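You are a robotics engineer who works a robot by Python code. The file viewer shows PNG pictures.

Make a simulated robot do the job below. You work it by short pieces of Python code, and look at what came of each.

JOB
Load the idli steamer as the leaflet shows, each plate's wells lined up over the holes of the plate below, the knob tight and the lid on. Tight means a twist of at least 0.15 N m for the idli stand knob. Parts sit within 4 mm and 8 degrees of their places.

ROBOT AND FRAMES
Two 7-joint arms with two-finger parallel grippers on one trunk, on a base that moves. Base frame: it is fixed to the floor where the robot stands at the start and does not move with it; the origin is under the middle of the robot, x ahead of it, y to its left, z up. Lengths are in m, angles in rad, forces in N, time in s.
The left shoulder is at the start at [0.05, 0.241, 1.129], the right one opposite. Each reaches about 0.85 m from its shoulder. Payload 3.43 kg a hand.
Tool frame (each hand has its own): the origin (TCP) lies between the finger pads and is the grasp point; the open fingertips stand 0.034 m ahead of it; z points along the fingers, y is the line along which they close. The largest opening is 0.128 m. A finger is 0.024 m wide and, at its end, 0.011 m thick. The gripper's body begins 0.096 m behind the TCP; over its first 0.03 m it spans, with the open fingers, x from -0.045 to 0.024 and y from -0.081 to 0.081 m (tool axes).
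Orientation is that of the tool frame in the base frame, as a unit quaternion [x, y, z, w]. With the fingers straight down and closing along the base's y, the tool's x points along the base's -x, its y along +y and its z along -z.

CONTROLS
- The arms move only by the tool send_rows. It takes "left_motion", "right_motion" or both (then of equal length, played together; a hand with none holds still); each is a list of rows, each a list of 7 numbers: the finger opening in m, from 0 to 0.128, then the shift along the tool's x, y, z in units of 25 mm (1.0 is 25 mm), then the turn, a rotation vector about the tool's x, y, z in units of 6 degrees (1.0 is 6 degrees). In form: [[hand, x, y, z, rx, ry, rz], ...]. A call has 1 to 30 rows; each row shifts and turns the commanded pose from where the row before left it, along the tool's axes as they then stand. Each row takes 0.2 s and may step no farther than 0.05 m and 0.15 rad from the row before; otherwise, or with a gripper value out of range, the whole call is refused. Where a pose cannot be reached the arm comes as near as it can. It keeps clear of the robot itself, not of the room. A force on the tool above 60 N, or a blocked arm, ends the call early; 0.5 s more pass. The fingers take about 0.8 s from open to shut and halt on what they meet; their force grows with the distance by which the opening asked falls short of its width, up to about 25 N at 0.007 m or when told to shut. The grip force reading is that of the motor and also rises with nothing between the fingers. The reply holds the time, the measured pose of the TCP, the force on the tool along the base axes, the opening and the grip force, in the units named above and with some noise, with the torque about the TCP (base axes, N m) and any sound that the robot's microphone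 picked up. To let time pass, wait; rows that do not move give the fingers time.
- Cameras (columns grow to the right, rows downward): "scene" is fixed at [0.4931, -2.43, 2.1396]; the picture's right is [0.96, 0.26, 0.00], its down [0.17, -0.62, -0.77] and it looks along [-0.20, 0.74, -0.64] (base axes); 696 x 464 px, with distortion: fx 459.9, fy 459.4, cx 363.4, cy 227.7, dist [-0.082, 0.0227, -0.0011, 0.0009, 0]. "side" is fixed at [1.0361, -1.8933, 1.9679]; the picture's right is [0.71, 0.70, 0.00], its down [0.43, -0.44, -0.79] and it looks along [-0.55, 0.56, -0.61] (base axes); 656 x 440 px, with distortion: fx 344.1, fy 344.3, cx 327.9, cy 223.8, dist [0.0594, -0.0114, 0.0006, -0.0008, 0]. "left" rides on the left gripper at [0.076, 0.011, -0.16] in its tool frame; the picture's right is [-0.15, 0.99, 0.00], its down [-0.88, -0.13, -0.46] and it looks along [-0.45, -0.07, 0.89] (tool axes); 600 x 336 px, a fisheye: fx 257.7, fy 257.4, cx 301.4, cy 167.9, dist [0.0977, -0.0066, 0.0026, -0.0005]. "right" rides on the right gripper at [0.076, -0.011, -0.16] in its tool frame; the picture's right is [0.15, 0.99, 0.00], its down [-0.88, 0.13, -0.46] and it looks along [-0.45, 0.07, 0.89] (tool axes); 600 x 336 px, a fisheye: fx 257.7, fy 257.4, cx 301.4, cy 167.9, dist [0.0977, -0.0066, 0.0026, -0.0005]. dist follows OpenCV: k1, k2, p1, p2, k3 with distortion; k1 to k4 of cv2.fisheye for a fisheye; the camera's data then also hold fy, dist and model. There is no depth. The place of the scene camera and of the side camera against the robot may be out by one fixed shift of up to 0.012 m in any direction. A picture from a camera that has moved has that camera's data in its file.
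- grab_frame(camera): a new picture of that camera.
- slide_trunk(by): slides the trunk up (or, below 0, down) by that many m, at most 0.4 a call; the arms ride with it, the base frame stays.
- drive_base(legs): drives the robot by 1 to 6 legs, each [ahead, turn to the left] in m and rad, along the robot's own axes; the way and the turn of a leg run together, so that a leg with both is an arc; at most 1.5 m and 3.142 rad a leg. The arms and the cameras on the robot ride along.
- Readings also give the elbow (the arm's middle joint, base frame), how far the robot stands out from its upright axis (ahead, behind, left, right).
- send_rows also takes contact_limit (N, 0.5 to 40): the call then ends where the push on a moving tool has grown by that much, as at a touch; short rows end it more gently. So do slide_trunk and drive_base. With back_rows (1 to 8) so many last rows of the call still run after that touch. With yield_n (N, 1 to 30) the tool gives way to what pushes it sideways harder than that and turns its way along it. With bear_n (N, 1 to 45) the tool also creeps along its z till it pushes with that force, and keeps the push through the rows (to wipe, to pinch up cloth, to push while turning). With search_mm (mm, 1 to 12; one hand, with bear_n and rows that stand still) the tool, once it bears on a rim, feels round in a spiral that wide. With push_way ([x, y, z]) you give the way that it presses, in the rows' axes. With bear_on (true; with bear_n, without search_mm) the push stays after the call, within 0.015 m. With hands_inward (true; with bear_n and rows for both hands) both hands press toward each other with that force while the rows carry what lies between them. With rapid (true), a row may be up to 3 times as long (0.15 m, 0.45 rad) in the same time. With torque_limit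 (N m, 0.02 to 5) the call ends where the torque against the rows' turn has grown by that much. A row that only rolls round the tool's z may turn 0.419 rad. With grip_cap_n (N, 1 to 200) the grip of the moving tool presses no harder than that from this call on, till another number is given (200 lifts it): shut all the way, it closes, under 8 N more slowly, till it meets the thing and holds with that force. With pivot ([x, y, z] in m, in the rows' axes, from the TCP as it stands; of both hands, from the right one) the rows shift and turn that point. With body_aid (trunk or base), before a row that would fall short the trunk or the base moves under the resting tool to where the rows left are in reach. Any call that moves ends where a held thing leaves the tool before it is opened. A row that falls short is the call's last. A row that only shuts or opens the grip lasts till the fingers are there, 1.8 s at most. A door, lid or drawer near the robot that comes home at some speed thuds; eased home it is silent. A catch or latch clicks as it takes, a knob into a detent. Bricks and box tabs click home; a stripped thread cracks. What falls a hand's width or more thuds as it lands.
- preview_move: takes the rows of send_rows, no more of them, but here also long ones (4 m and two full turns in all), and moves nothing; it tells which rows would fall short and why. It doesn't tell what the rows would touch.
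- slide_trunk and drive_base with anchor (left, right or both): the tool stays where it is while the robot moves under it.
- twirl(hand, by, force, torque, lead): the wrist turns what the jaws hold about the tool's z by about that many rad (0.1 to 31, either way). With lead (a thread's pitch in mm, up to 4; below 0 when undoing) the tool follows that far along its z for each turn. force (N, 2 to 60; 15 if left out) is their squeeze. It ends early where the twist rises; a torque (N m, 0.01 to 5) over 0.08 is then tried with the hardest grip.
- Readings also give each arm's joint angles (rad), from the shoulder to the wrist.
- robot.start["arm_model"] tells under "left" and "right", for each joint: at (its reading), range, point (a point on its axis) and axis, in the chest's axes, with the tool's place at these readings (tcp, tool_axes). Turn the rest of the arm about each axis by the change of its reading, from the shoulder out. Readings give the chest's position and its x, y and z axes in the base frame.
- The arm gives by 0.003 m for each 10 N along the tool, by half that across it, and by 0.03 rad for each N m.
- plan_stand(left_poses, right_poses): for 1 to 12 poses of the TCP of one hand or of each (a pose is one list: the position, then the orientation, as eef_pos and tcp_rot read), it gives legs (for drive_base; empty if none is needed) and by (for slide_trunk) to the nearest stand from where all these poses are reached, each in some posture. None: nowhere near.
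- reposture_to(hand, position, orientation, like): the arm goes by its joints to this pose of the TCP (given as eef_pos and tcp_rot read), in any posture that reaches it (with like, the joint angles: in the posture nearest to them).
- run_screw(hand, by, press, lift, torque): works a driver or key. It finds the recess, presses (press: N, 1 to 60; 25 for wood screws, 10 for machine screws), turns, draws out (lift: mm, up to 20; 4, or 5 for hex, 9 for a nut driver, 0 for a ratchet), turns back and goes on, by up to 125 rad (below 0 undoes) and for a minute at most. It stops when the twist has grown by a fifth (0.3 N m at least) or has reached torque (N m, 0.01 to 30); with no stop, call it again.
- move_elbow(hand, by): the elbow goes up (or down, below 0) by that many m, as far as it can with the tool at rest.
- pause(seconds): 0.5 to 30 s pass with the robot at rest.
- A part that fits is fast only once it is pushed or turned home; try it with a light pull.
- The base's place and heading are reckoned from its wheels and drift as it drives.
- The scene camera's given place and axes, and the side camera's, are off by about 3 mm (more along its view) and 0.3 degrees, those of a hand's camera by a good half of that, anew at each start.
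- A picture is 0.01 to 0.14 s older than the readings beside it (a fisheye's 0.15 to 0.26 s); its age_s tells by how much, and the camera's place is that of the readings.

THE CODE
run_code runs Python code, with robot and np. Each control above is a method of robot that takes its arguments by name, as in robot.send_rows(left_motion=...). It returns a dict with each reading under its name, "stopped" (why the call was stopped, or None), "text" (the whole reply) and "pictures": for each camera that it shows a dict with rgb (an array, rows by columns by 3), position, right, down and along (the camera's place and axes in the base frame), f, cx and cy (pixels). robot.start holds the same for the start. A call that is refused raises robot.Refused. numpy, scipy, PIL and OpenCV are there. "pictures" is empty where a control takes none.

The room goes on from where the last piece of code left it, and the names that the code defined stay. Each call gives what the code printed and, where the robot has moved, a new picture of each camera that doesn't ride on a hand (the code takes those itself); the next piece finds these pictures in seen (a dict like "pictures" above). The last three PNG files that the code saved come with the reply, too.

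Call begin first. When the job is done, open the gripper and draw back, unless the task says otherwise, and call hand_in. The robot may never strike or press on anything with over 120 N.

Request:
begin()

```text
The code runs in /workdir/runs/start0.
clock: 0.0
left_eef_pos: [0.4094, 0.2771, 1.2209]
left_tcp_rot: [-0.001, 1.0, 0.0, 0.0]
left_ft_force: [0.0, -0.2, 0.3]
left_ft_torque: [-0.01, 0.02, 0.01]
left_opening: 0.1279
left_finger_force: 0.0
left_joint angles: [-0.412, 2.484, 0.887, 1.422, 2.375, -1.861, 0.569]
left_elbow: [0.1629, 0.419, 1.3558]
right_eef_pos: [0.4364, -0.0612, 1.1913]
right_tcp_rot: [0.0, 1.0, 0.001, -0.001]
right_ft_force: [0.0, -0.8, 0.2]
right_ft_torque: [-0.02, -0.02, -0.01]
right_opening: 0.1281
right_finger_force: 0.1
right_joint angles: [2.126, 0.246, -1.396, 1.236, -1.121, 2.011, -2.0]
right_elbow: [0.3067, -0.3009, 1.2931]
trunk travel left (down, up): [-0.3, 0.101]
robot x, y, heading: [-0.0028, -0.0017, 0.001]
stands out: [0.481, 0.28, 0.493, 0.365]
chest position: [-0.0001, 0.0014, 1.1296]
chest axes: [[1.0, 0.0, 0.0], [0.0, 1.0, 0.0], [0.0, 0.0, 1.0]]
at 0 s; pictures: scene, side
```

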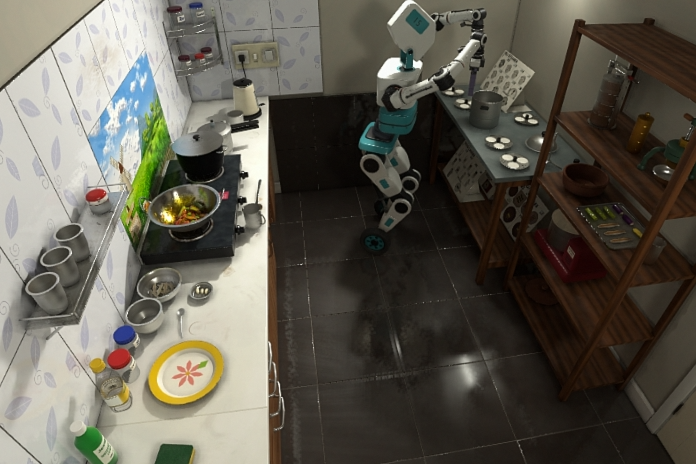

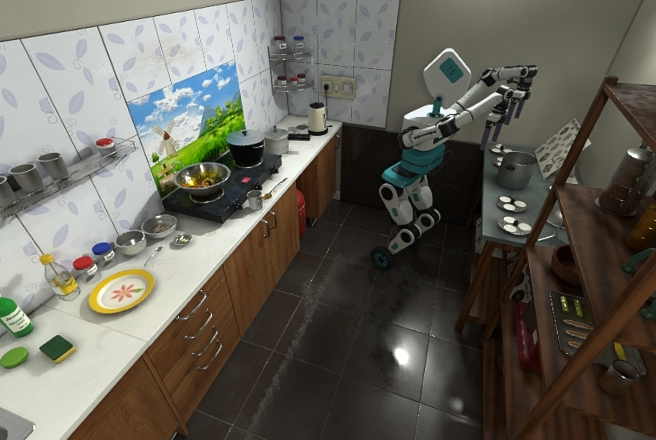

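```python
from PIL import Image
import cv2
print(robot.start.keys())
print(robot.start['pictures'].keys())
print(robot.start['arm_model'])
def save(img,name,scale=1,crop=None):
    if isinstance(img,dict): img=img['rgb']
    im=Image.fromarray(np.asarray(img).astype(np.uint8))
    if crop: im=im.crop(crop)
    if scale!=1: im=im.resize((int(im.width*scale),int(im.height*scale)),Image.LANCZOS)
    im.save(name)
L=robot.grab_frame(camera='left'); R=robot.grab_frame(camera='right')
print(L.keys()); print(L['text'])
print({k:v for k,v in L['pictures']['left'].items() if k!='rgb'})
save(L['pictures']['left'],'l.png',2); save(R['pictures']['right'],'r.png',2)
save(robot.start['pictures']['scene'],'s.png',5,(420,30,620,200))
```

```text
dict_keys(['stopped', 'text', 'clock', 'left_eef_pos', 'left_tcp_rot', 'left_ft_force', 'left_ft_torque', 'left_opening', 'left_finger_force', 'left_joint angles', 'left_elbow', 'right_eef_pos', 'right_tcp_rot', 'right_ft_force', 'right_ft_torque', 'right_opening', 'right_finger_force', 'right_joint angles', 'right_elbow', 'trunk travel left (down, up)', 'robot x, y, heading', 'stands out', 'chest position', 'chest axes', 'pictures', 'arm_model'])
dict_keys(['scene', 'right', 'left', 'side'])
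{'left': {'at': [-0.41172, 2.48273, 0.8861, 1.42314, 2.37469, -1.86017, 0.56968], 'range': [[-1.15192, 2.96706], [-0.40143, 2.56563], [-2.56563, 2.56563], [0.03491, 2.51327], [-2.86234, 2.86234], [-2.00713, 2.00713], [-3.00197, 3.00197]], 'point': [[0.05, 0.1767, 0.0], [0.05, 0.2411, 0.0], [0.0794, 0.2981, 0.0674], [0.1635, 0.4187, 0.2283], [0.245, 0.3831, 0.2695], [0.4097, 0.2779, 0.3279], [0.4098, 0.2779, 0.2729]], 'axis': [[0.0, -1.0, 0.0], [0.9164, 0.0, -0.4002], [-0.3164, -0.6122, -0.7246], [0.555, 0.5001, -0.6648], [-0.8075, 0.5158, -0.2861], [-0.5382, -0.8428, -0.0001], [-0.0007, 0.0003, 1.0]], 'slides': [False, False, False, False, False, False, False], 'tcp': [0.4099, 0.2778, 0.0919], 'tool_axes': [[-1.0, -0.0014, -0.0007], [-0.0014, 1.0, -0.0003], [0.0007, -0.0003, -1.0]]}, 'right': {'at': [2.12651, 0.24609, -1.39696, 1.23552, -1.12137, 2.00992, -2.00085], 'range': [[-1.15192, 2.96706], [-0.40143, 2.56563], [-2.56563, 2.56563], [0.03491, 2.51327], [-2.86234, 2.86234], [-2.00713, 2.00713], [-3.00197, 3.00197]], 'point': [[0.05, -0.1768, 0.0], [0.05, -0.2412, 0.0], [0.1266, -0.2638, 0.0476], [0.3077, -0.2975, 0.1641], [0.3587, -0.2295, 0.2129], [0.4357, -0.0618, 0.2999], [0.4358, -0.0618, 0.2449]], 'axis': [[0.0, -1.0, 0.0], [0.5275, 0.0, -0.8495], [0.8239, -0.2436, 0.5117], [-0.5554, -0.1677, 0.8145], [0.3774, 0.822, 0.4266], [-0.9087, 0.4173, -0.0002], [0.0008, 0.0013, -1.0]], 'slides': [False, False, False, False, False, False, False], 'tcp': [0.4359, -0.0615, 0.0639], 'tool_axes': [[-1.0, 0.0005, -0.0008], [0.0005, 1.0, 0.0013], [0.0008, 0.0013, -1.0]]}}
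dict_keys(['stopped', 'text', 'taken', 'pictures'])
taken
{'position': array([0.3331, 0.2889, 1.3809]), 'right': array([ 1.452e-01,  9.894e-01, -3.000e-04]), 'down': array([ 0.8805, -0.1291,  0.4561]), 'along': array([ 0.4512, -0.0665, -0.8899]), 'f': 257.7, 'cx': 301.4, 'cy': 167.9, 'fy': 257.4, 'dist': array([ 0.0977, -0.0066,  0.0026, -0.0005]), 'model': 'fisheye', 'age_s': 0.216}
at 0 s; pictures: l.png, r.png, s.png
```

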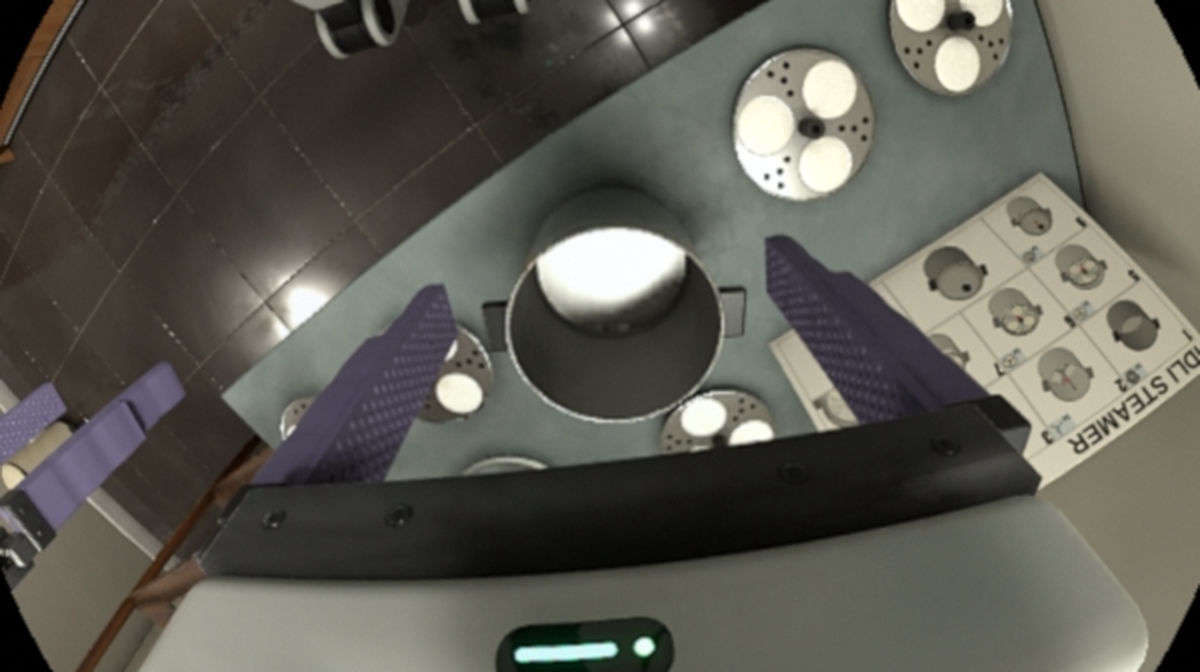

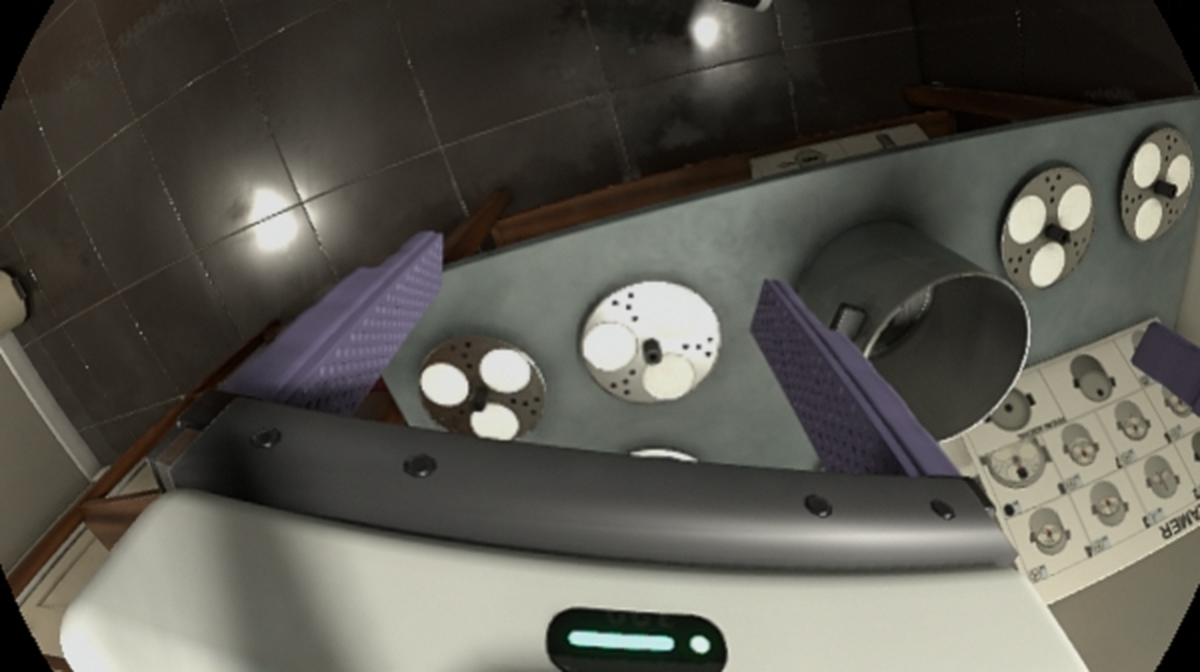

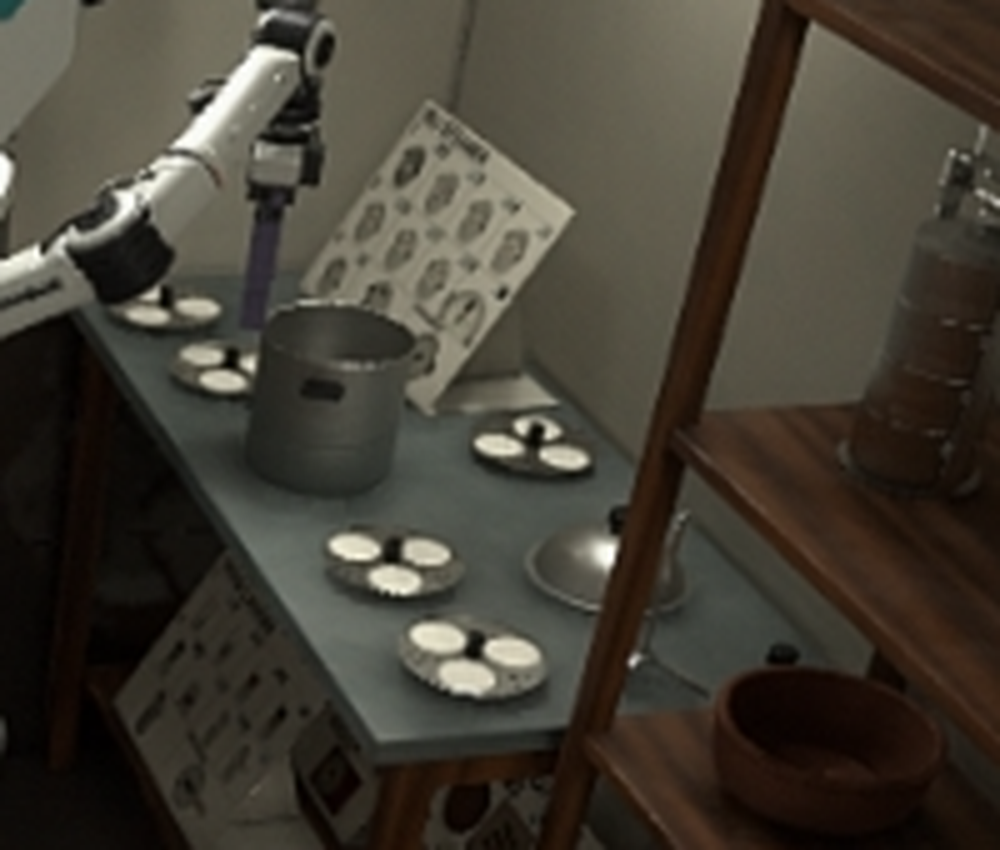

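```python
from scipy.spatial.transform import Rotation as Rot
np.set_printoptions(precision=4,suppress=True,linewidth=150)
def camR(c): return np.array([c['right'],c['down'],c['along']],float)  # rows
def Kmat(c): return np.array([[c['f'],0,c['cx']],[0,c.get('fy',c['f']),c['cy']],[0,0,1.]])
def proj(c,P):
    P=np.atleast_2d(np.asarray(P,float))
    X=(P-np.asarray(c['position']))@camR(c).T
    d=np.asarray(c.get('dist',[0,0,0,0,0]),float)
    if c.get('model')=='fisheye':
        r=np.hypot(X[:,0],X[:,1]); th=np.arctan2(r,X[:,2])
        td=th*(1+d[0]*th**2+d[1]*th**4+d[2]*th**6+d[3]*th**8)
        s=td/np.maximum(r,1e-12)
        return np.c_[c['f']*X[:,0]*s+c['cx'],c.get('fy',c['f'])*X[:,1]*s+c['cy']]
    x=X[:,0]/X[:,2]; y=X[:,1]/X[:,2]; r2=x*x+y*y
    k=1+d[0]*r2+d[1]*r2**2+d[4]*r2**3
    xd=x*k+2*d[2]*x*y+d[3]*(r2+2*x*x); yd=y*k+d[2]*(r2+2*y*y)+2*d[3]*x*y
    return np.c_[c['f']*xd+c['cx'],c.get('fy',c['f'])*yd+c['cy']]
def ray(c,uv):
    uv=np.atleast_2d(np.asarray(uv,float))
    d=np.asarray(c.get('dist',[0,0,0,0,0]),float)
    if c.get('model')=='fisheye':
        x=(uv[:,0]-c['cx'])/c['f']; y=(uv[:,1]-c['cy'])/c.get('fy',c['f'])
        td=np.hypot(x,y); th=td.copy()
        for _ in range(15):
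            f=th*(1+d[0]*th**2+d[1]*th**4+d[2]*th**6+d[3]*th**8)-td
            fp=1+3*d[0]*th**2+5*d[1]*th**4+7*d[2]*th**6+9*d[3]*th**8
            th=th-f/fp
        s=np.sin(th)/np.maximum(td,1e-12)
        v=np.c_[x*s,y*s,np.cos(th)]
    else:
        p=cv2.undistortPoints(uv.reshape(-1,1,2),Kmat(c),d).reshape(-1,2)
        v=np.c_[p,np.ones(len(p))]; v/=np.linalg.norm(v,axis=1)[:,None]
    return v@camR(c)
def onz(c,uv,z):
    v=ray(c,uv); o=np.asarray(c['position'])
    t=(z-o[2])/v[:,2]
    return o+v*t[:,None]
def tri(obs):
    A=np.zeros((3,3)); b=np.zeros(3)
    for c,uv in obs:
        v=ray(c,uv)[0]; M=np.eye(3)-np.outer(v,v); A+=M; b+=M@np.asarray(c['position'])
    P=np.linalg.solve(A,b)
    return P,[np.round(proj(c,P)[0]-uv,1) for c,uv in obs]
l0=L['pictures']['left']; r0=R['pictures']['right']; s0=robot.start['pictures']['scene']; d0=robot.start['pictures']['side']
print({k:v for k,v in s0.items() if k!='rgb'})
def S(x,y): return (420+x/5-0.4,30+y/5-0.4)
def H(x,y): return (x/2-0.25,y/2-0.25)
print('A',tri([(l0,H(962,20)),(r0,H(1168,190)),(s0,S(166,290))]))
print('B',tri([(l0,H(815,129)),(r0,H(1060,236)),(s0,S(232,352))]))
print('C',tri([(r0,H(653,355)),(s0,S(393,543))]))
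print('D',tri([(r0,H(478,403)),(s0,S(476,637))]))
print('E',tri([(l0,H(717,442)),(s0,S(537,428))]))
print('leaflet TL',tri([(l0,H(1200,345)),(s0,S(430,100))]))
print('leaflet BR',tri([(l0,H(770,342)),(s0,S(430,415))]))
print('table corner',tri([(l0,H(222,397)),(s0,S(378,745))]))
```

```text
{'position': array([ 0.4931, -2.43  ,  2.1396]), 'right': array([0.9645, 0.264 , 0.    ]), 'down': array([ 0.1699, -0.6206, -0.7655]), 'along': array([-0.2021,  0.7384, -0.6434]), 'f': 459.9, 'cx': 363.4, 'cy': 227.7, 'fy': 459.4, 'dist': array([-0.082 ,  0.0227, -0.0011,  0.0009,  0.    ]), 'model': 'radial', 'age_s': 0.032}
A (array([0.2879, 0.6792, 0.8465]), [array([0.3, 0.3]), array([ 0.3, -0.8]), array([0.2, 0.1])])
B (array([0.3967, 0.5004, 0.8463]), [array([-0.1, -0.3]), array([ 0.5, -0.5]), array([0.3, 0.1])])
C (array([0.6251, 0.0216, 0.853 ]), [array([ 0. , -1.2]), array([ 0.4, -0.2])])
D (array([ 0.7195, -0.1698,  0.8551]), [array([ 0. , -0.5]), array([ 0.2, -0.1])])
E (array([0.7851, 0.3768, 0.8484]), [array([0.5, 1. ]), array([-0.4,  0.3])])
leaflet TL (array([0.5974, 0.8871, 1.0707]), [array([2.3, 2.3]), array([-0.6,  0.9])])
leaflet BR (array([0.6597, 0.456 , 0.8133]), [array([ 0.1, -0.1]), array([ 0., -0.])])
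table corner (array([ 0.6339, -0.3469,  0.8152]), [array([-0.4, -1.4]), array([ 0.8, -0.2])])
at 0 s; pictures: none, as the robot has not moved
```

```python
ST=dict(robot.start)
def upd(r):
    global ST
    for k,v in r.items():
        if k not in('pictures',): ST[k]=v
    return r
def pose(h): return np.array(ST[h+'_eef_pos'],float), Rot.from_quat(ST[h+'_tcp_rot'])
def Rdown(yaw_deg=0,pitch_deg=0,roll_deg=0):
    # fingers down, yawed about world z; pitch>0 tips fingers toward (yawed) +x
    return Rot.from_euler('z',yaw_deg,degrees=True)*Rot.from_euler('y',-pitch_deg,degrees=True)*Rot.from_euler('x',roll_deg,degrees=True)*Rot.from_quat([0,1,0,0])
def mkrows(p0,R0,wps,op,step=0.03,astep=0.12,n=None):
    rows=[];p=np.array(p0,float);Rc=R0
    for (p1,R1) in wps:
        p1=np.array(p1,float)
        if R1 is None: R1=Rc
        rv=(Rc.inv()*R1).as_rotvec()
        k=n or max(1,int(np.ceil(np.linalg.norm(p1-p)/step-1e-6)),int(np.ceil(np.linalg.norm(rv)/astep-1e-6)))
        dp=(p1-p)/k
        for i in range(k):
            s=Rc.inv().apply(dp)/0.025
            rows.append([float(op)]+[float(x) for x in s]+[float(x) for x in rv/k/np.radians(6)])
            Rc=Rc*Rot.from_rotvec(rv/k); p=p+dp
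    return rows
OP={'left':0.128,'right':0.128}
def brief(h,r=None):
    p,Rr=pose(h)
    e=(Rr*Rot.from_quat([0,1,0,0]).inv()).as_euler('ZYX',degrees=True)
    print(h,'t=%.1f'%ST['clock'],'p',p,'ypr',np.round(e,2),'op',ST[h+'_opening'],'gf',ST[h+'_finger_force'],'F',ST[h+'_ft_force'],'T',ST[h+'_ft_torque'],'stop:',ST.get('stopped'))
def extra(r):
    for ln in r['text'].split('\n'):
        k=ln.split(':')[0]
        if k not in robot.start: print('   >',ln)
def go(h,p=None,R1=None,op=None,step=0.03,astep=0.12,via=None,quiet=False,**kw):
    p0,R0=pose(h)
    if op is not None: OP[h]=op
    if p is None: p=p0
    wps=(via or [])+[(p,R1)]
    rows=mkrows(p0,R0,wps,OP[h],step,astep)
    while rows:
        r=upd(robot.send_rows(**{h+'_motion':rows[:30]},**kw)); rows=rows[30:]
        if not quiet: extra(r)
        if r['stopped']: break
    if not quiet: brief(h)
    return r
def prev(h,p,R1,via=None):
    p0,R0=pose(h)
    rows=mkrows(p0,R0,(via or [])+[(p,R1)],OP[h],0.045,0.14)
    r=robot.preview_move(**{h+'_motion':rows[:30]}); print(r['text']); return r
def cam(h): return robot.grab_frame(camera=h)['pictures'][h]
def plane_view(c,origin,ex,ey,w,h,res):
    # picture of a plane: origin is the centre; ex right, ey down
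    nx,ny=int(w/res),int(h/res)
    xs=(np.arange(nx)-(nx-1)/2)*res; ys=(np.arange(ny)-(ny-1)/2)*res
    X,Y=np.meshgrid(xs,ys)
    P=np.asarray(origin)+X.reshape(-1,1)*np.asarray(ex)+Y.reshape(-1,1)*np.asarray(ey)
    uv=proj(c,P).astype(np.float32)
    return cv2.remap(c['rgb'],uv[:,0].reshape(ny,nx),uv[:,1].reshape(ny,nx),cv2.INTER_CUBIC)
def top(c,cx,cy,z,w=0.3,h=None,res=0.0004,grid=0.05):
    # top view: up = +x, left = +y
    h=h or w
    im=plane_view(c,[cx,cy,z],[0,-1,0],[-1,0,0],w,h,res).copy()
    if grid:
        ny,nx=im.shape[:2]
        for x in np.arange(np.ceil((cx-h/2)/grid),np.floor((cx+h/2)/grid)+1)*grid:
            v=int(round((cx-x)/res+(ny-1)/2)); cv2.line(im,(0,v),(12,v),(255,255,0),1); cv2.putText(im,'%.2f'%x,(14,v+4),0,0.4,(255,255,0),1)
            for y in np.arange(np.ceil((cy-w/2)/grid),np.floor((cy+w/2)/grid)+1)*grid:
                u=int(round((cy-y)/res+(nx-1)/2)); cv2.drawMarker(im,(u,v),(255,0,0),cv2.MARKER_CROSS,5,1)
        for y in np.arange(np.ceil((cy-w/2)/grid),np.floor((cy+w/2)/grid)+1)*grid:
            u=int(round((cy-y)/res+(nx-1)/2)); cv2.line(im,(u,0),(u,12),(255,255,0),1); cv2.putText(im,'%.2f'%y,(u-14,24),0,0.4,(255,255,0),1)
    return im
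save(top(s0,0.55,0.25,0.815,1.6,1.4,0.0016,0.1),'ts.png')
save(top(d0,0.55,0.25,0.815,1.6,1.4,0.0016,0.1),'td.png')
save(top(l0,0.55,0.25,0.815,1.6,1.4,0.0016,0.1),'tl.png')
print(tri([(l0,H(1040,173))]+[(d0,(541,152))]))
prev('left',[0.47,0.58,1.12],Rdown(25,35))
```

```text
(array([0.4883, 0.8674, 0.7992]), [array([3.9, 5.8]), array([-3.,  1.])])
every row is in reach
at 0 s; pictures: scene, side, ts.png, td.png, tl.png
```

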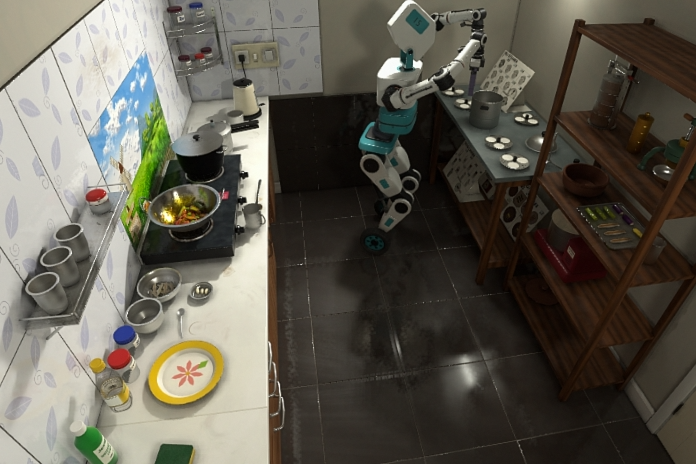

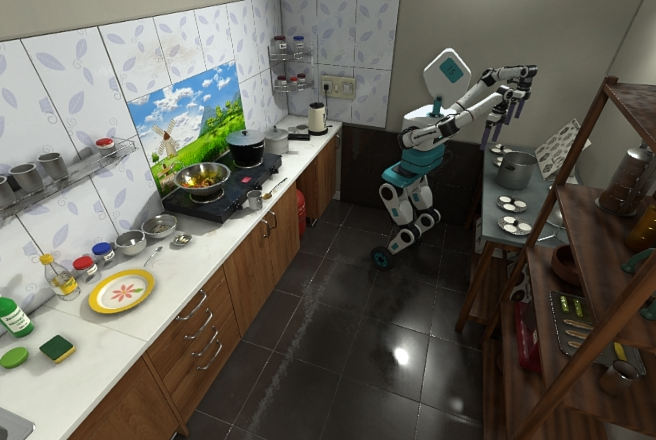

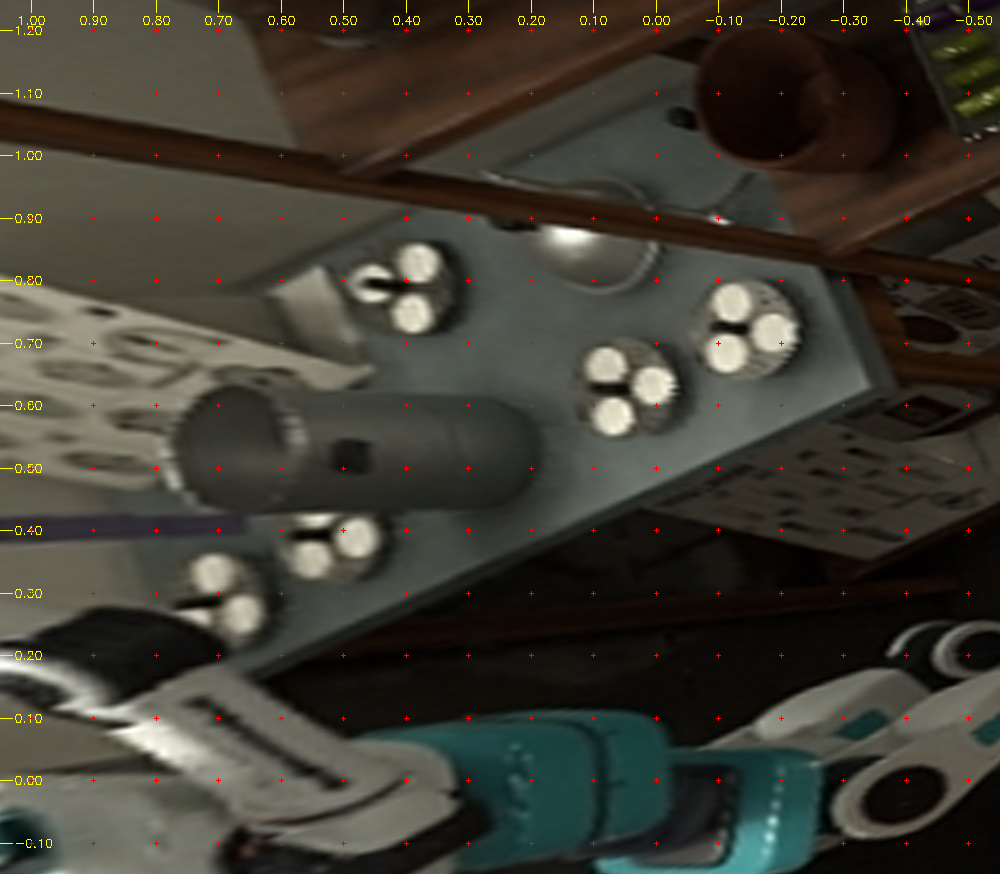

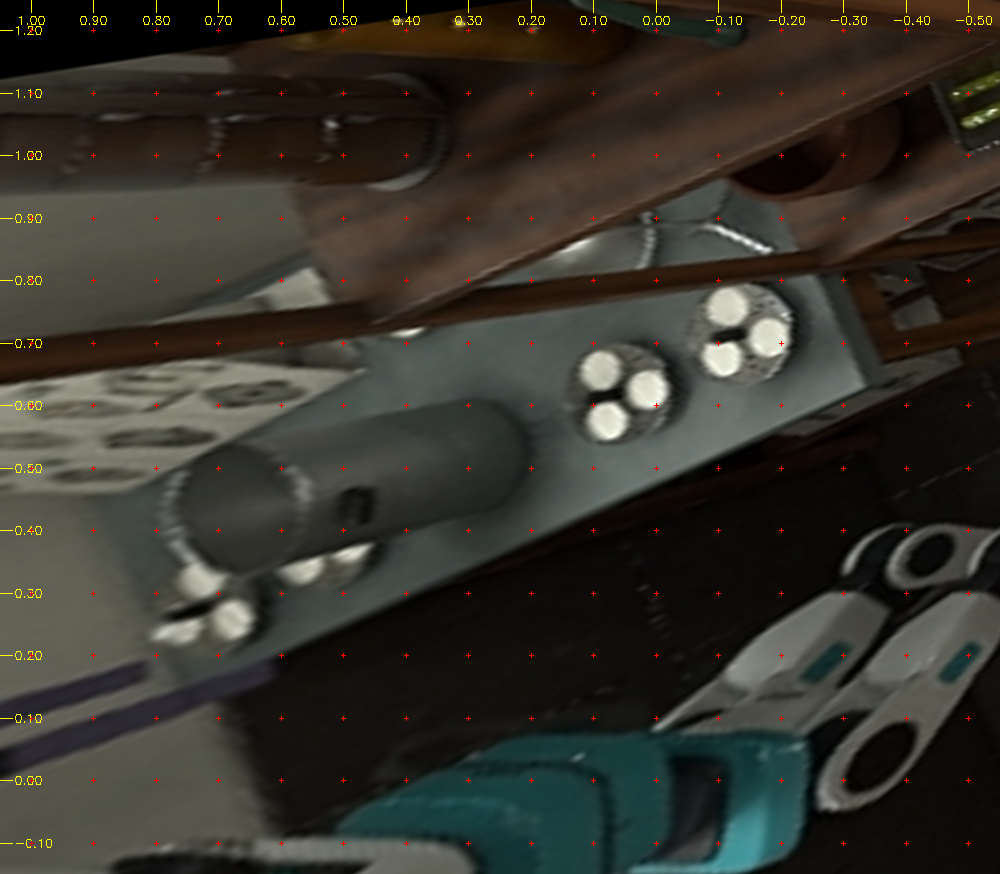

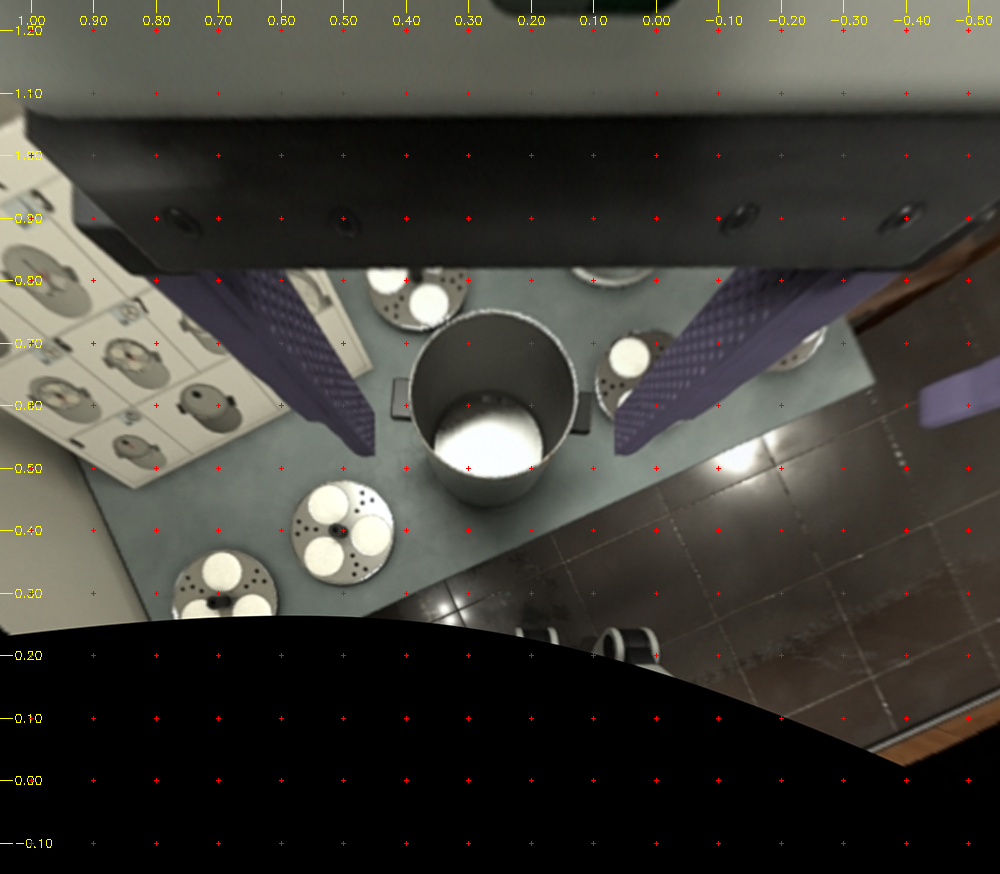

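```python
go('left',[0.505,0.61,1.09],Rdown(26.5,38))
c1=cam('left'); save(c1,'l.png',2)
BL=np.array([0.468,0.835,0.815]);BR=np.array([0.66,0.455,0.815]);TL=np.array([0.597,0.887,1.07])
ex=(BR-BL);ex/=np.linalg.norm(ex); ey=BL-TL; ey-=ex*(ey@ex); ey/=np.linalg.norm(ey)
LC=(BL+BR)/2-ey*0.145
save(plane_view(c1,LC,ex,ey,0.48,0.35,0.0004),'leaf.png')
```

```text
> left joints allow a turn about the tool's z of: [3.491, -2.443]
left t=3.1 p [0.5063 0.6099 1.0901] ypr [ 26.49 -37.82  -0.28] op 0.1279 gf 0.2 F [1.1, -0.4, -0.1] T [0.01, -0.01, 0.02] stop: None
at 3 s; pictures: scene, side, l.png, leaf.png
```

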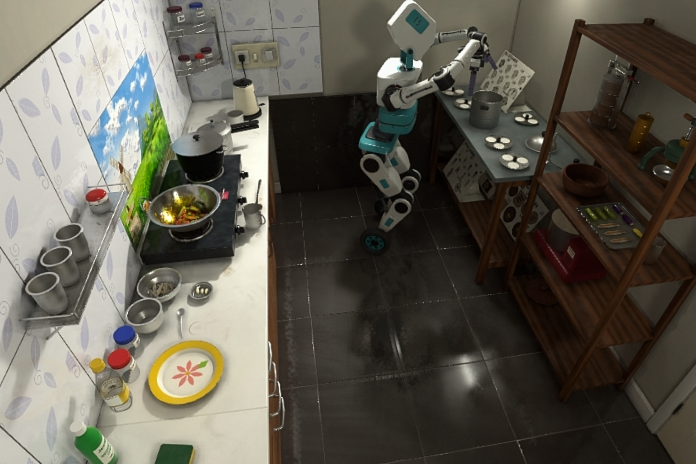

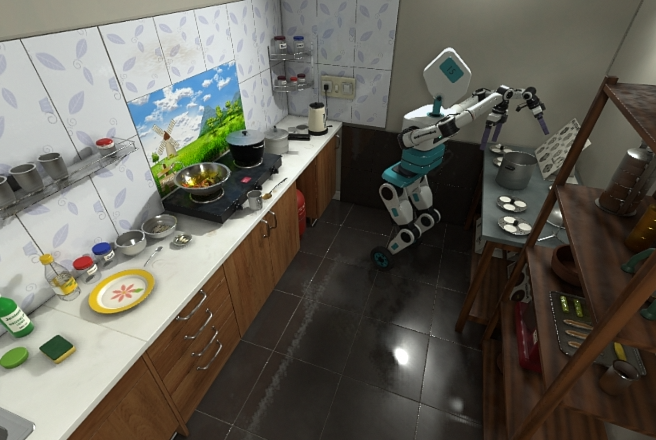

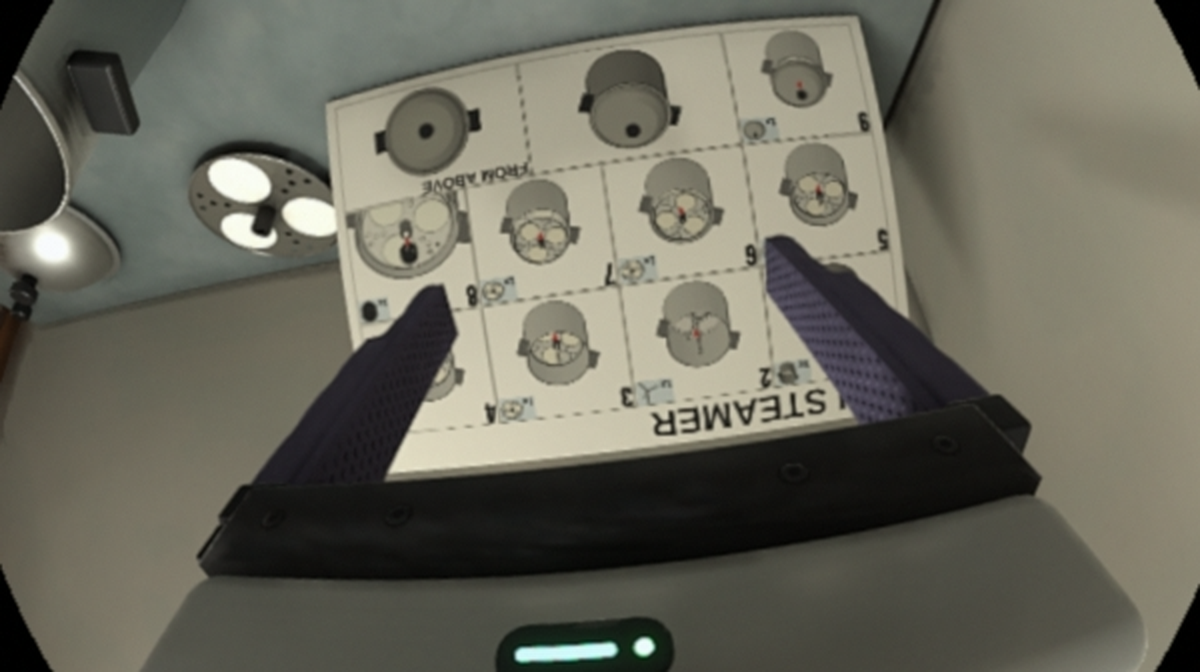

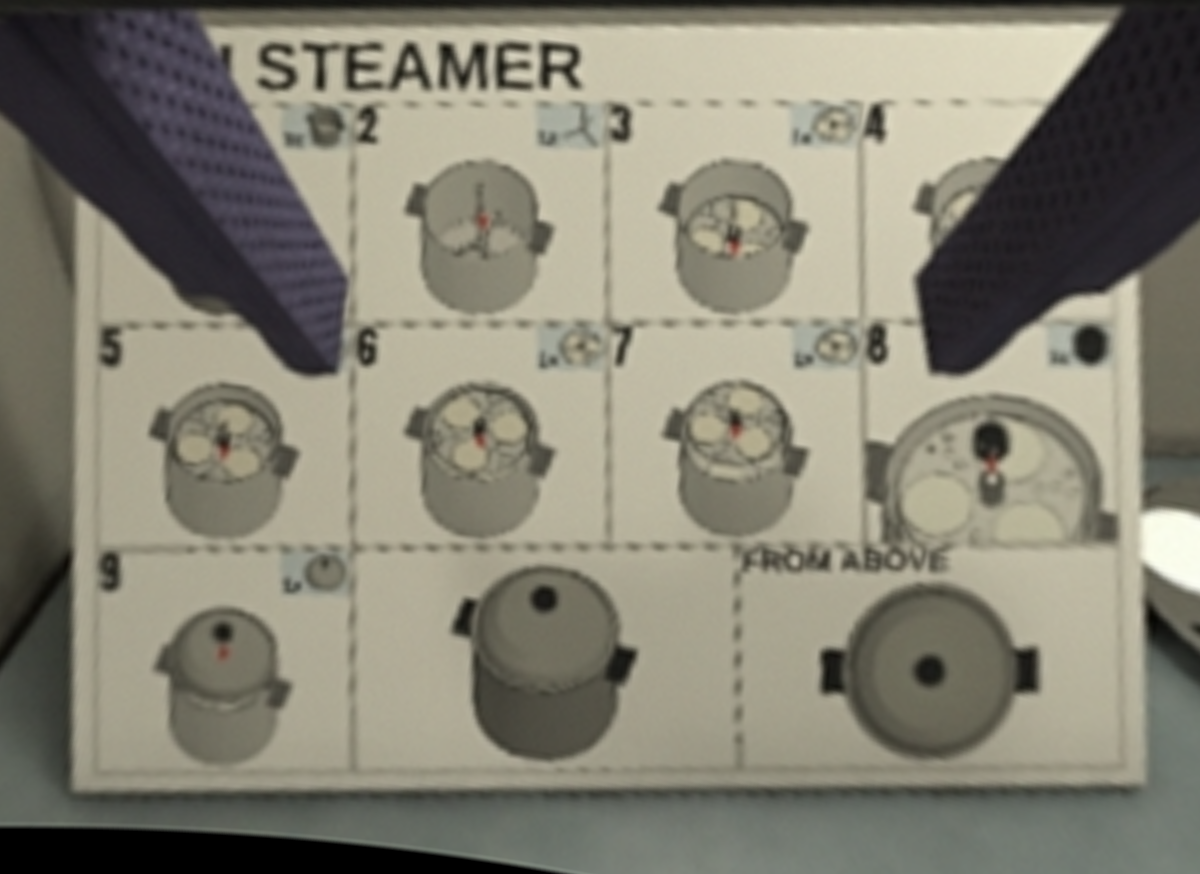

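```python
pts={'BL':[(l0,H(1042,173)),(c1,H(857,17))],'BR':[(l0,H(770,342)),(c1,H(328,103))],
 'k9':[(l0,H(1040,227)),(c1,H(802,95))],'kmid':[(l0,H(967,288)),(c1,H(633,130))],'n3':[(l0,H(1050,437)),(c1,H(627,397))],'n2':[(l0,H(1121,386)),(c1,H(765,378))],'R':[(l0,H(1075,448)),(c1,H(655,424))]}
PP=[]
for k,o in pts.items():
    P,e=tri(o); print(k,P,e,(P-LC)@np.cross(ey,ex)); PP.append(P)
print(np.cross(ey,ex),ex,ey,LC)
```

```text
BL [0.4633 0.8159 0.8399] [array([0.3, 0.4]), array([-0.1, -0.8])] 0.023137633145460162
BR [0.6567 0.4542 0.8247] [array([0.7, 1.1]), array([-0.6, -1.9])] 0.007569488720701362
k9 [0.5196 0.7872 0.8798] [array([0.7, 0.5]), array([-0.6, -1.3])] 0.0094236991353208
kmid [0.5819 0.6786 0.8907] [array([0.5, 0.5]), array([-0.4, -1.1])] 0.008813684436001392
n3 [0.6765 0.6931 1.055 ] [array([0.1, 0. ]), array([-0.1, -0.1])] 0.007345466709291563
n2 [0.6325 0.781  1.0538] [array([0.6, 0. ]), array([-0.7, -0.5])] 0.006405160781816004
R [0.6824 0.7152 1.0729] [array([0.2, 0. ]), array([-0.2, -0.2])] 0.0025042662659499376
[-0.7842 -0.3962  0.4775] [ 0.451  -0.8925  0.    ] [-0.4262 -0.2153 -0.8786] [0.6258 0.6762 0.9424]
at 3 s; pictures: none, as the robot has not moved
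```

```python
nL=np.cross(ey,ex); LC=LC+0.008*nL
def leafpt(u,v): return LC+ex*(u-600)*0.0004+ey*(v-437)*0.0004
def multi(h,n=6):
    cs=[cam(h) for _ in range(n)]
    c=dict(cs[-1]); c['rgb']=np.clip(np.mean([x['rgb'].astype(float) for x in cs],0)+0.5,0,255).astype(np.uint8)
    return c
def leafshot(u,v,name,gap=0.04):
    T=leafpt(u,v); Rr=Rdown(26.5,45)
    vd=Rr.apply([-np.sin(np.radians(9)),0,np.cos(np.radians(9))])
    for dist in np.arange(0.15,0.4,0.002):
        p=T-vd*dist-Rr.apply([0.076,0.0,-0.16])
        tips=[p+Rr.apply([a,b,0.034]) for a in(-0.012,0.012) for b in(-0.075,0.075)]
        if min((t-LC)@nL for t in tips)>gap: break
    print(dist,p)
    go('left',p,Rr); upd(robot.pause(seconds=0.5))
    c=multi('left'); save(plane_view(c,T,ex,ey,0.26,0.2,0.00022),name); return c
ca=leafshot(400,250,'a.png'); cb=leafshot(850,250,'b.png'); cc=leafshot(850,450,'c.png')
```

```text
0.2540000000000001 [0.5808 0.7433 1.1018]
   > left joints allow a turn about the tool's z of: [2.967, -3.142]
left t=5.0 p [0.5802 0.7443 1.1003] ypr [ 26.38 -44.98   0.1 ] op 0.1279 gf 0.1 F [-0.7, -0.7, 0.2] T [0.01, 0.02, 0.0] stop: None
0.2540000000000001 [0.6619 0.5827 1.1018]
   > left joints allow a turn about the tool's z of: [3.491, -2.443]
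left t=7.3 p [0.6636 0.5818 1.1058] ypr [ 26.55 -45.     0.27] op 0.1279 gf 0.0 F [0.0, 0.7, 0.3] T [0.0, -0.04, -0.01] stop: None
0.2540000000000001 [0.6279 0.5655 1.0316]
   > left joints allow a turn about the tool's z of: [3.84, -2.094]
left t=9.0 p [0.6275 0.5651 1.0301] ypr [ 26.55 -45.17  -0.03] op 0.1279 gf 0.1 F [-0.3, 0.1, -0.9] T [-0.01, 0.01, -0.04] stop: None
at 9 s; pictures: scene, side, a.png, b.png, c.png
```

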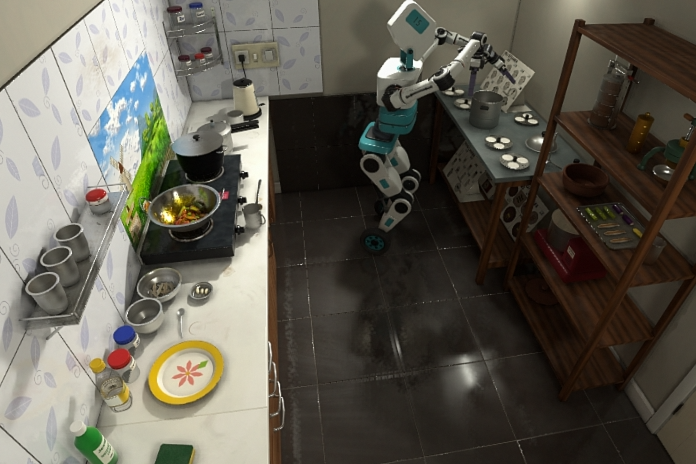

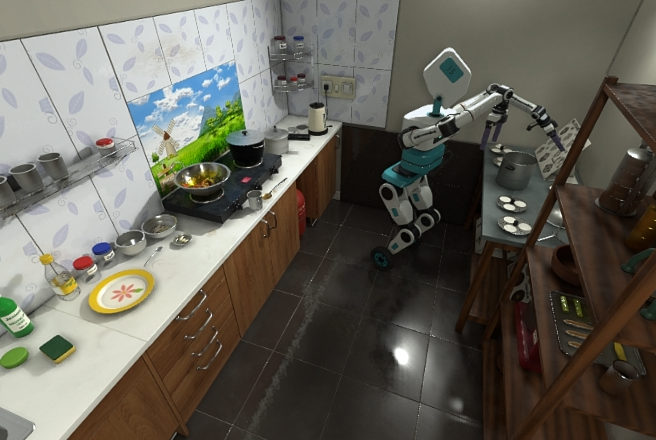

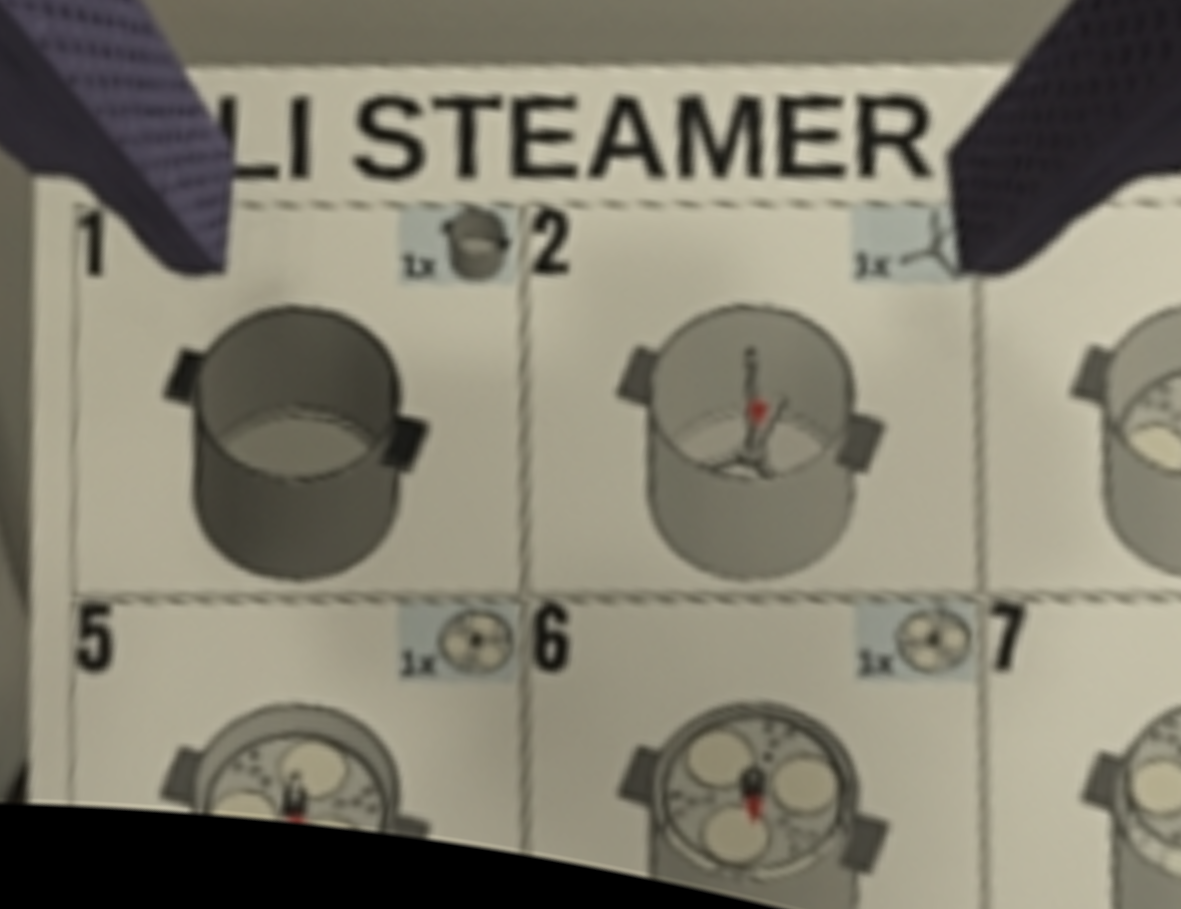

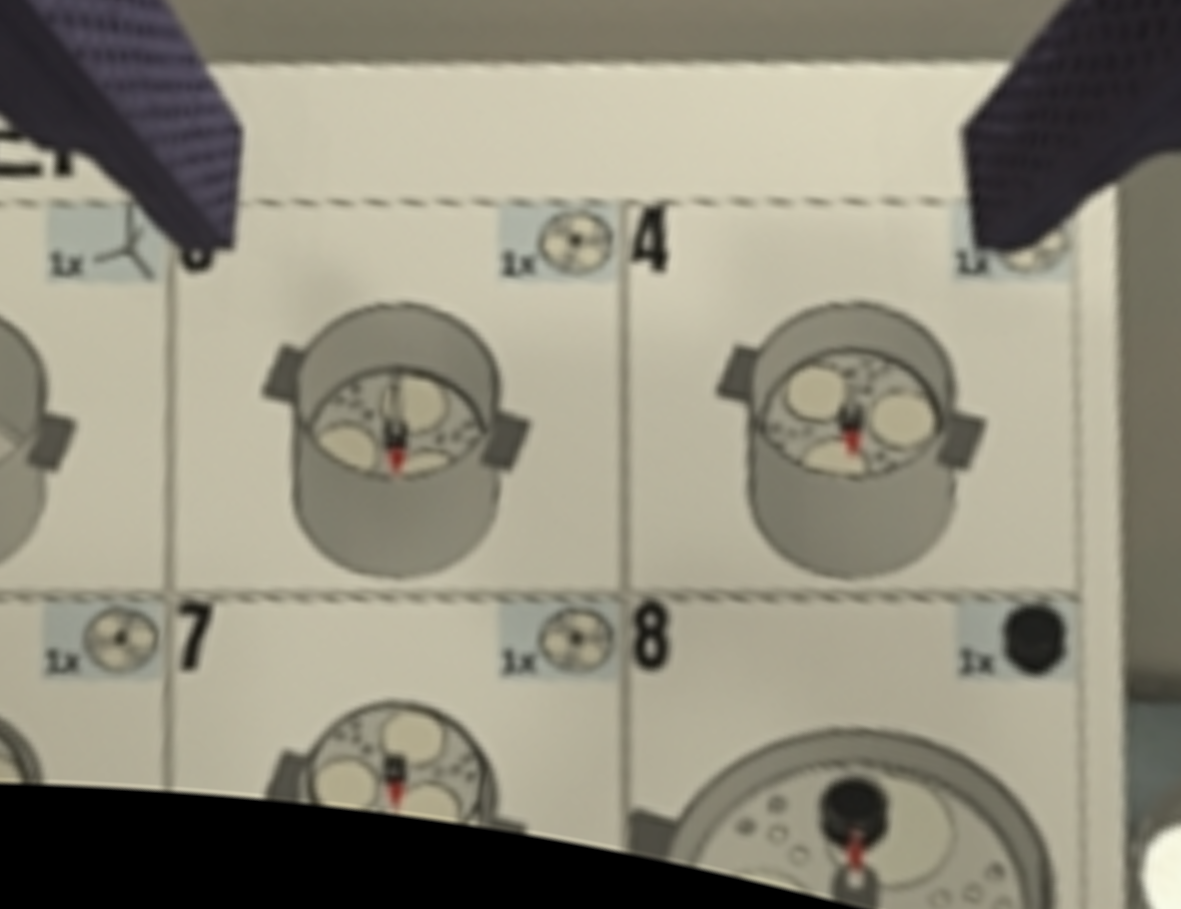

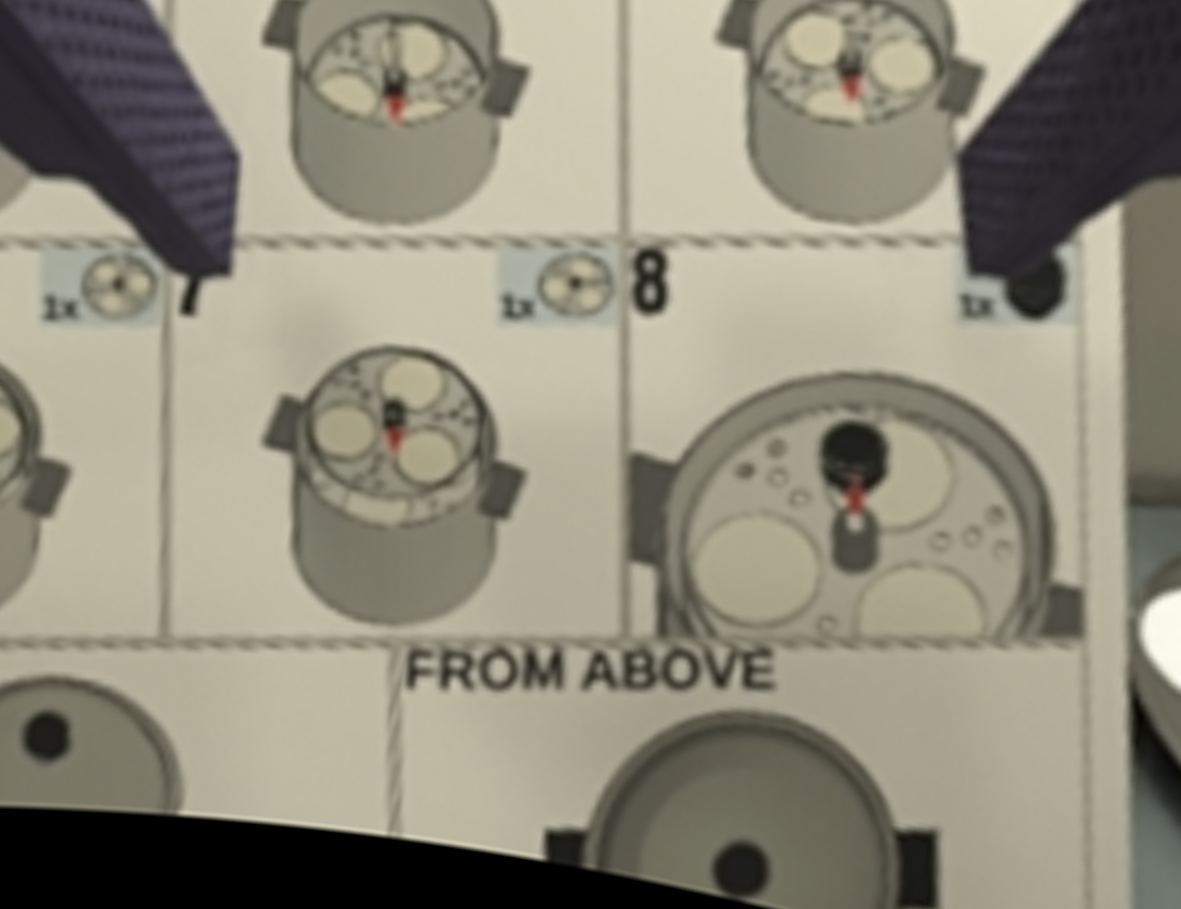

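```python
go('left',[0.42,0.40,1.20],Rdown(20,0),via=[([0.56,0.53,1.14],Rdown(26.5,40))])
prev('right',[0.70,-0.10,1.17],Rdown(10,25))
go('right',[0.70,-0.10,1.17],Rdown(10,25)); upd(robot.pause(seconds=0.5))
r1=multi('right',3); save(r1,'r.png',2); save(top(r1,0.85,0.0,0.815,0.8,0.7,0.0008,0.05),'t.png')
l1=multi('left',3); save(l1,'l.png',2)
```

```text
> left joints allow a turn about the tool's z of: [3.665, -2.443]
left t=12.3 p [0.4191 0.3988 1.1978] ypr [19.7  -0.1   0.56] op 0.1279 gf 0.1 F [0.9, 1.1, -0.6] T [0.0, 0.02, -0.01] stop: None
right hand would fall short: row 6 (row 6: joint 7 at its end (1 is at the shoulder); short by 0.019 m and 0.035 rad; the last pose is in reach with the trunk moved by 0.05 m; with body_aid the robot looks for a place from which the rows are in reach)
   > right hand out of reach, approached as far as the arm can: row 9 (row 9: joint 7 at its end (1 is at the shoulder); short by 0.019 m and 0.035 rad)
   > right joints allow a turn about the tool's z of: [5.934, 0.0]
right t=14.6 p [ 0.6804 -0.0984  1.1738] ypr [  9.41 -23.42   0.39] op 0.1281 gf 0.0 F [-0.3, 0.4, -0.3] T [-0.03, 0.02, 0.01] stop: None
at 15 s; pictures: scene, side, r.png, t.png, l.png
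```

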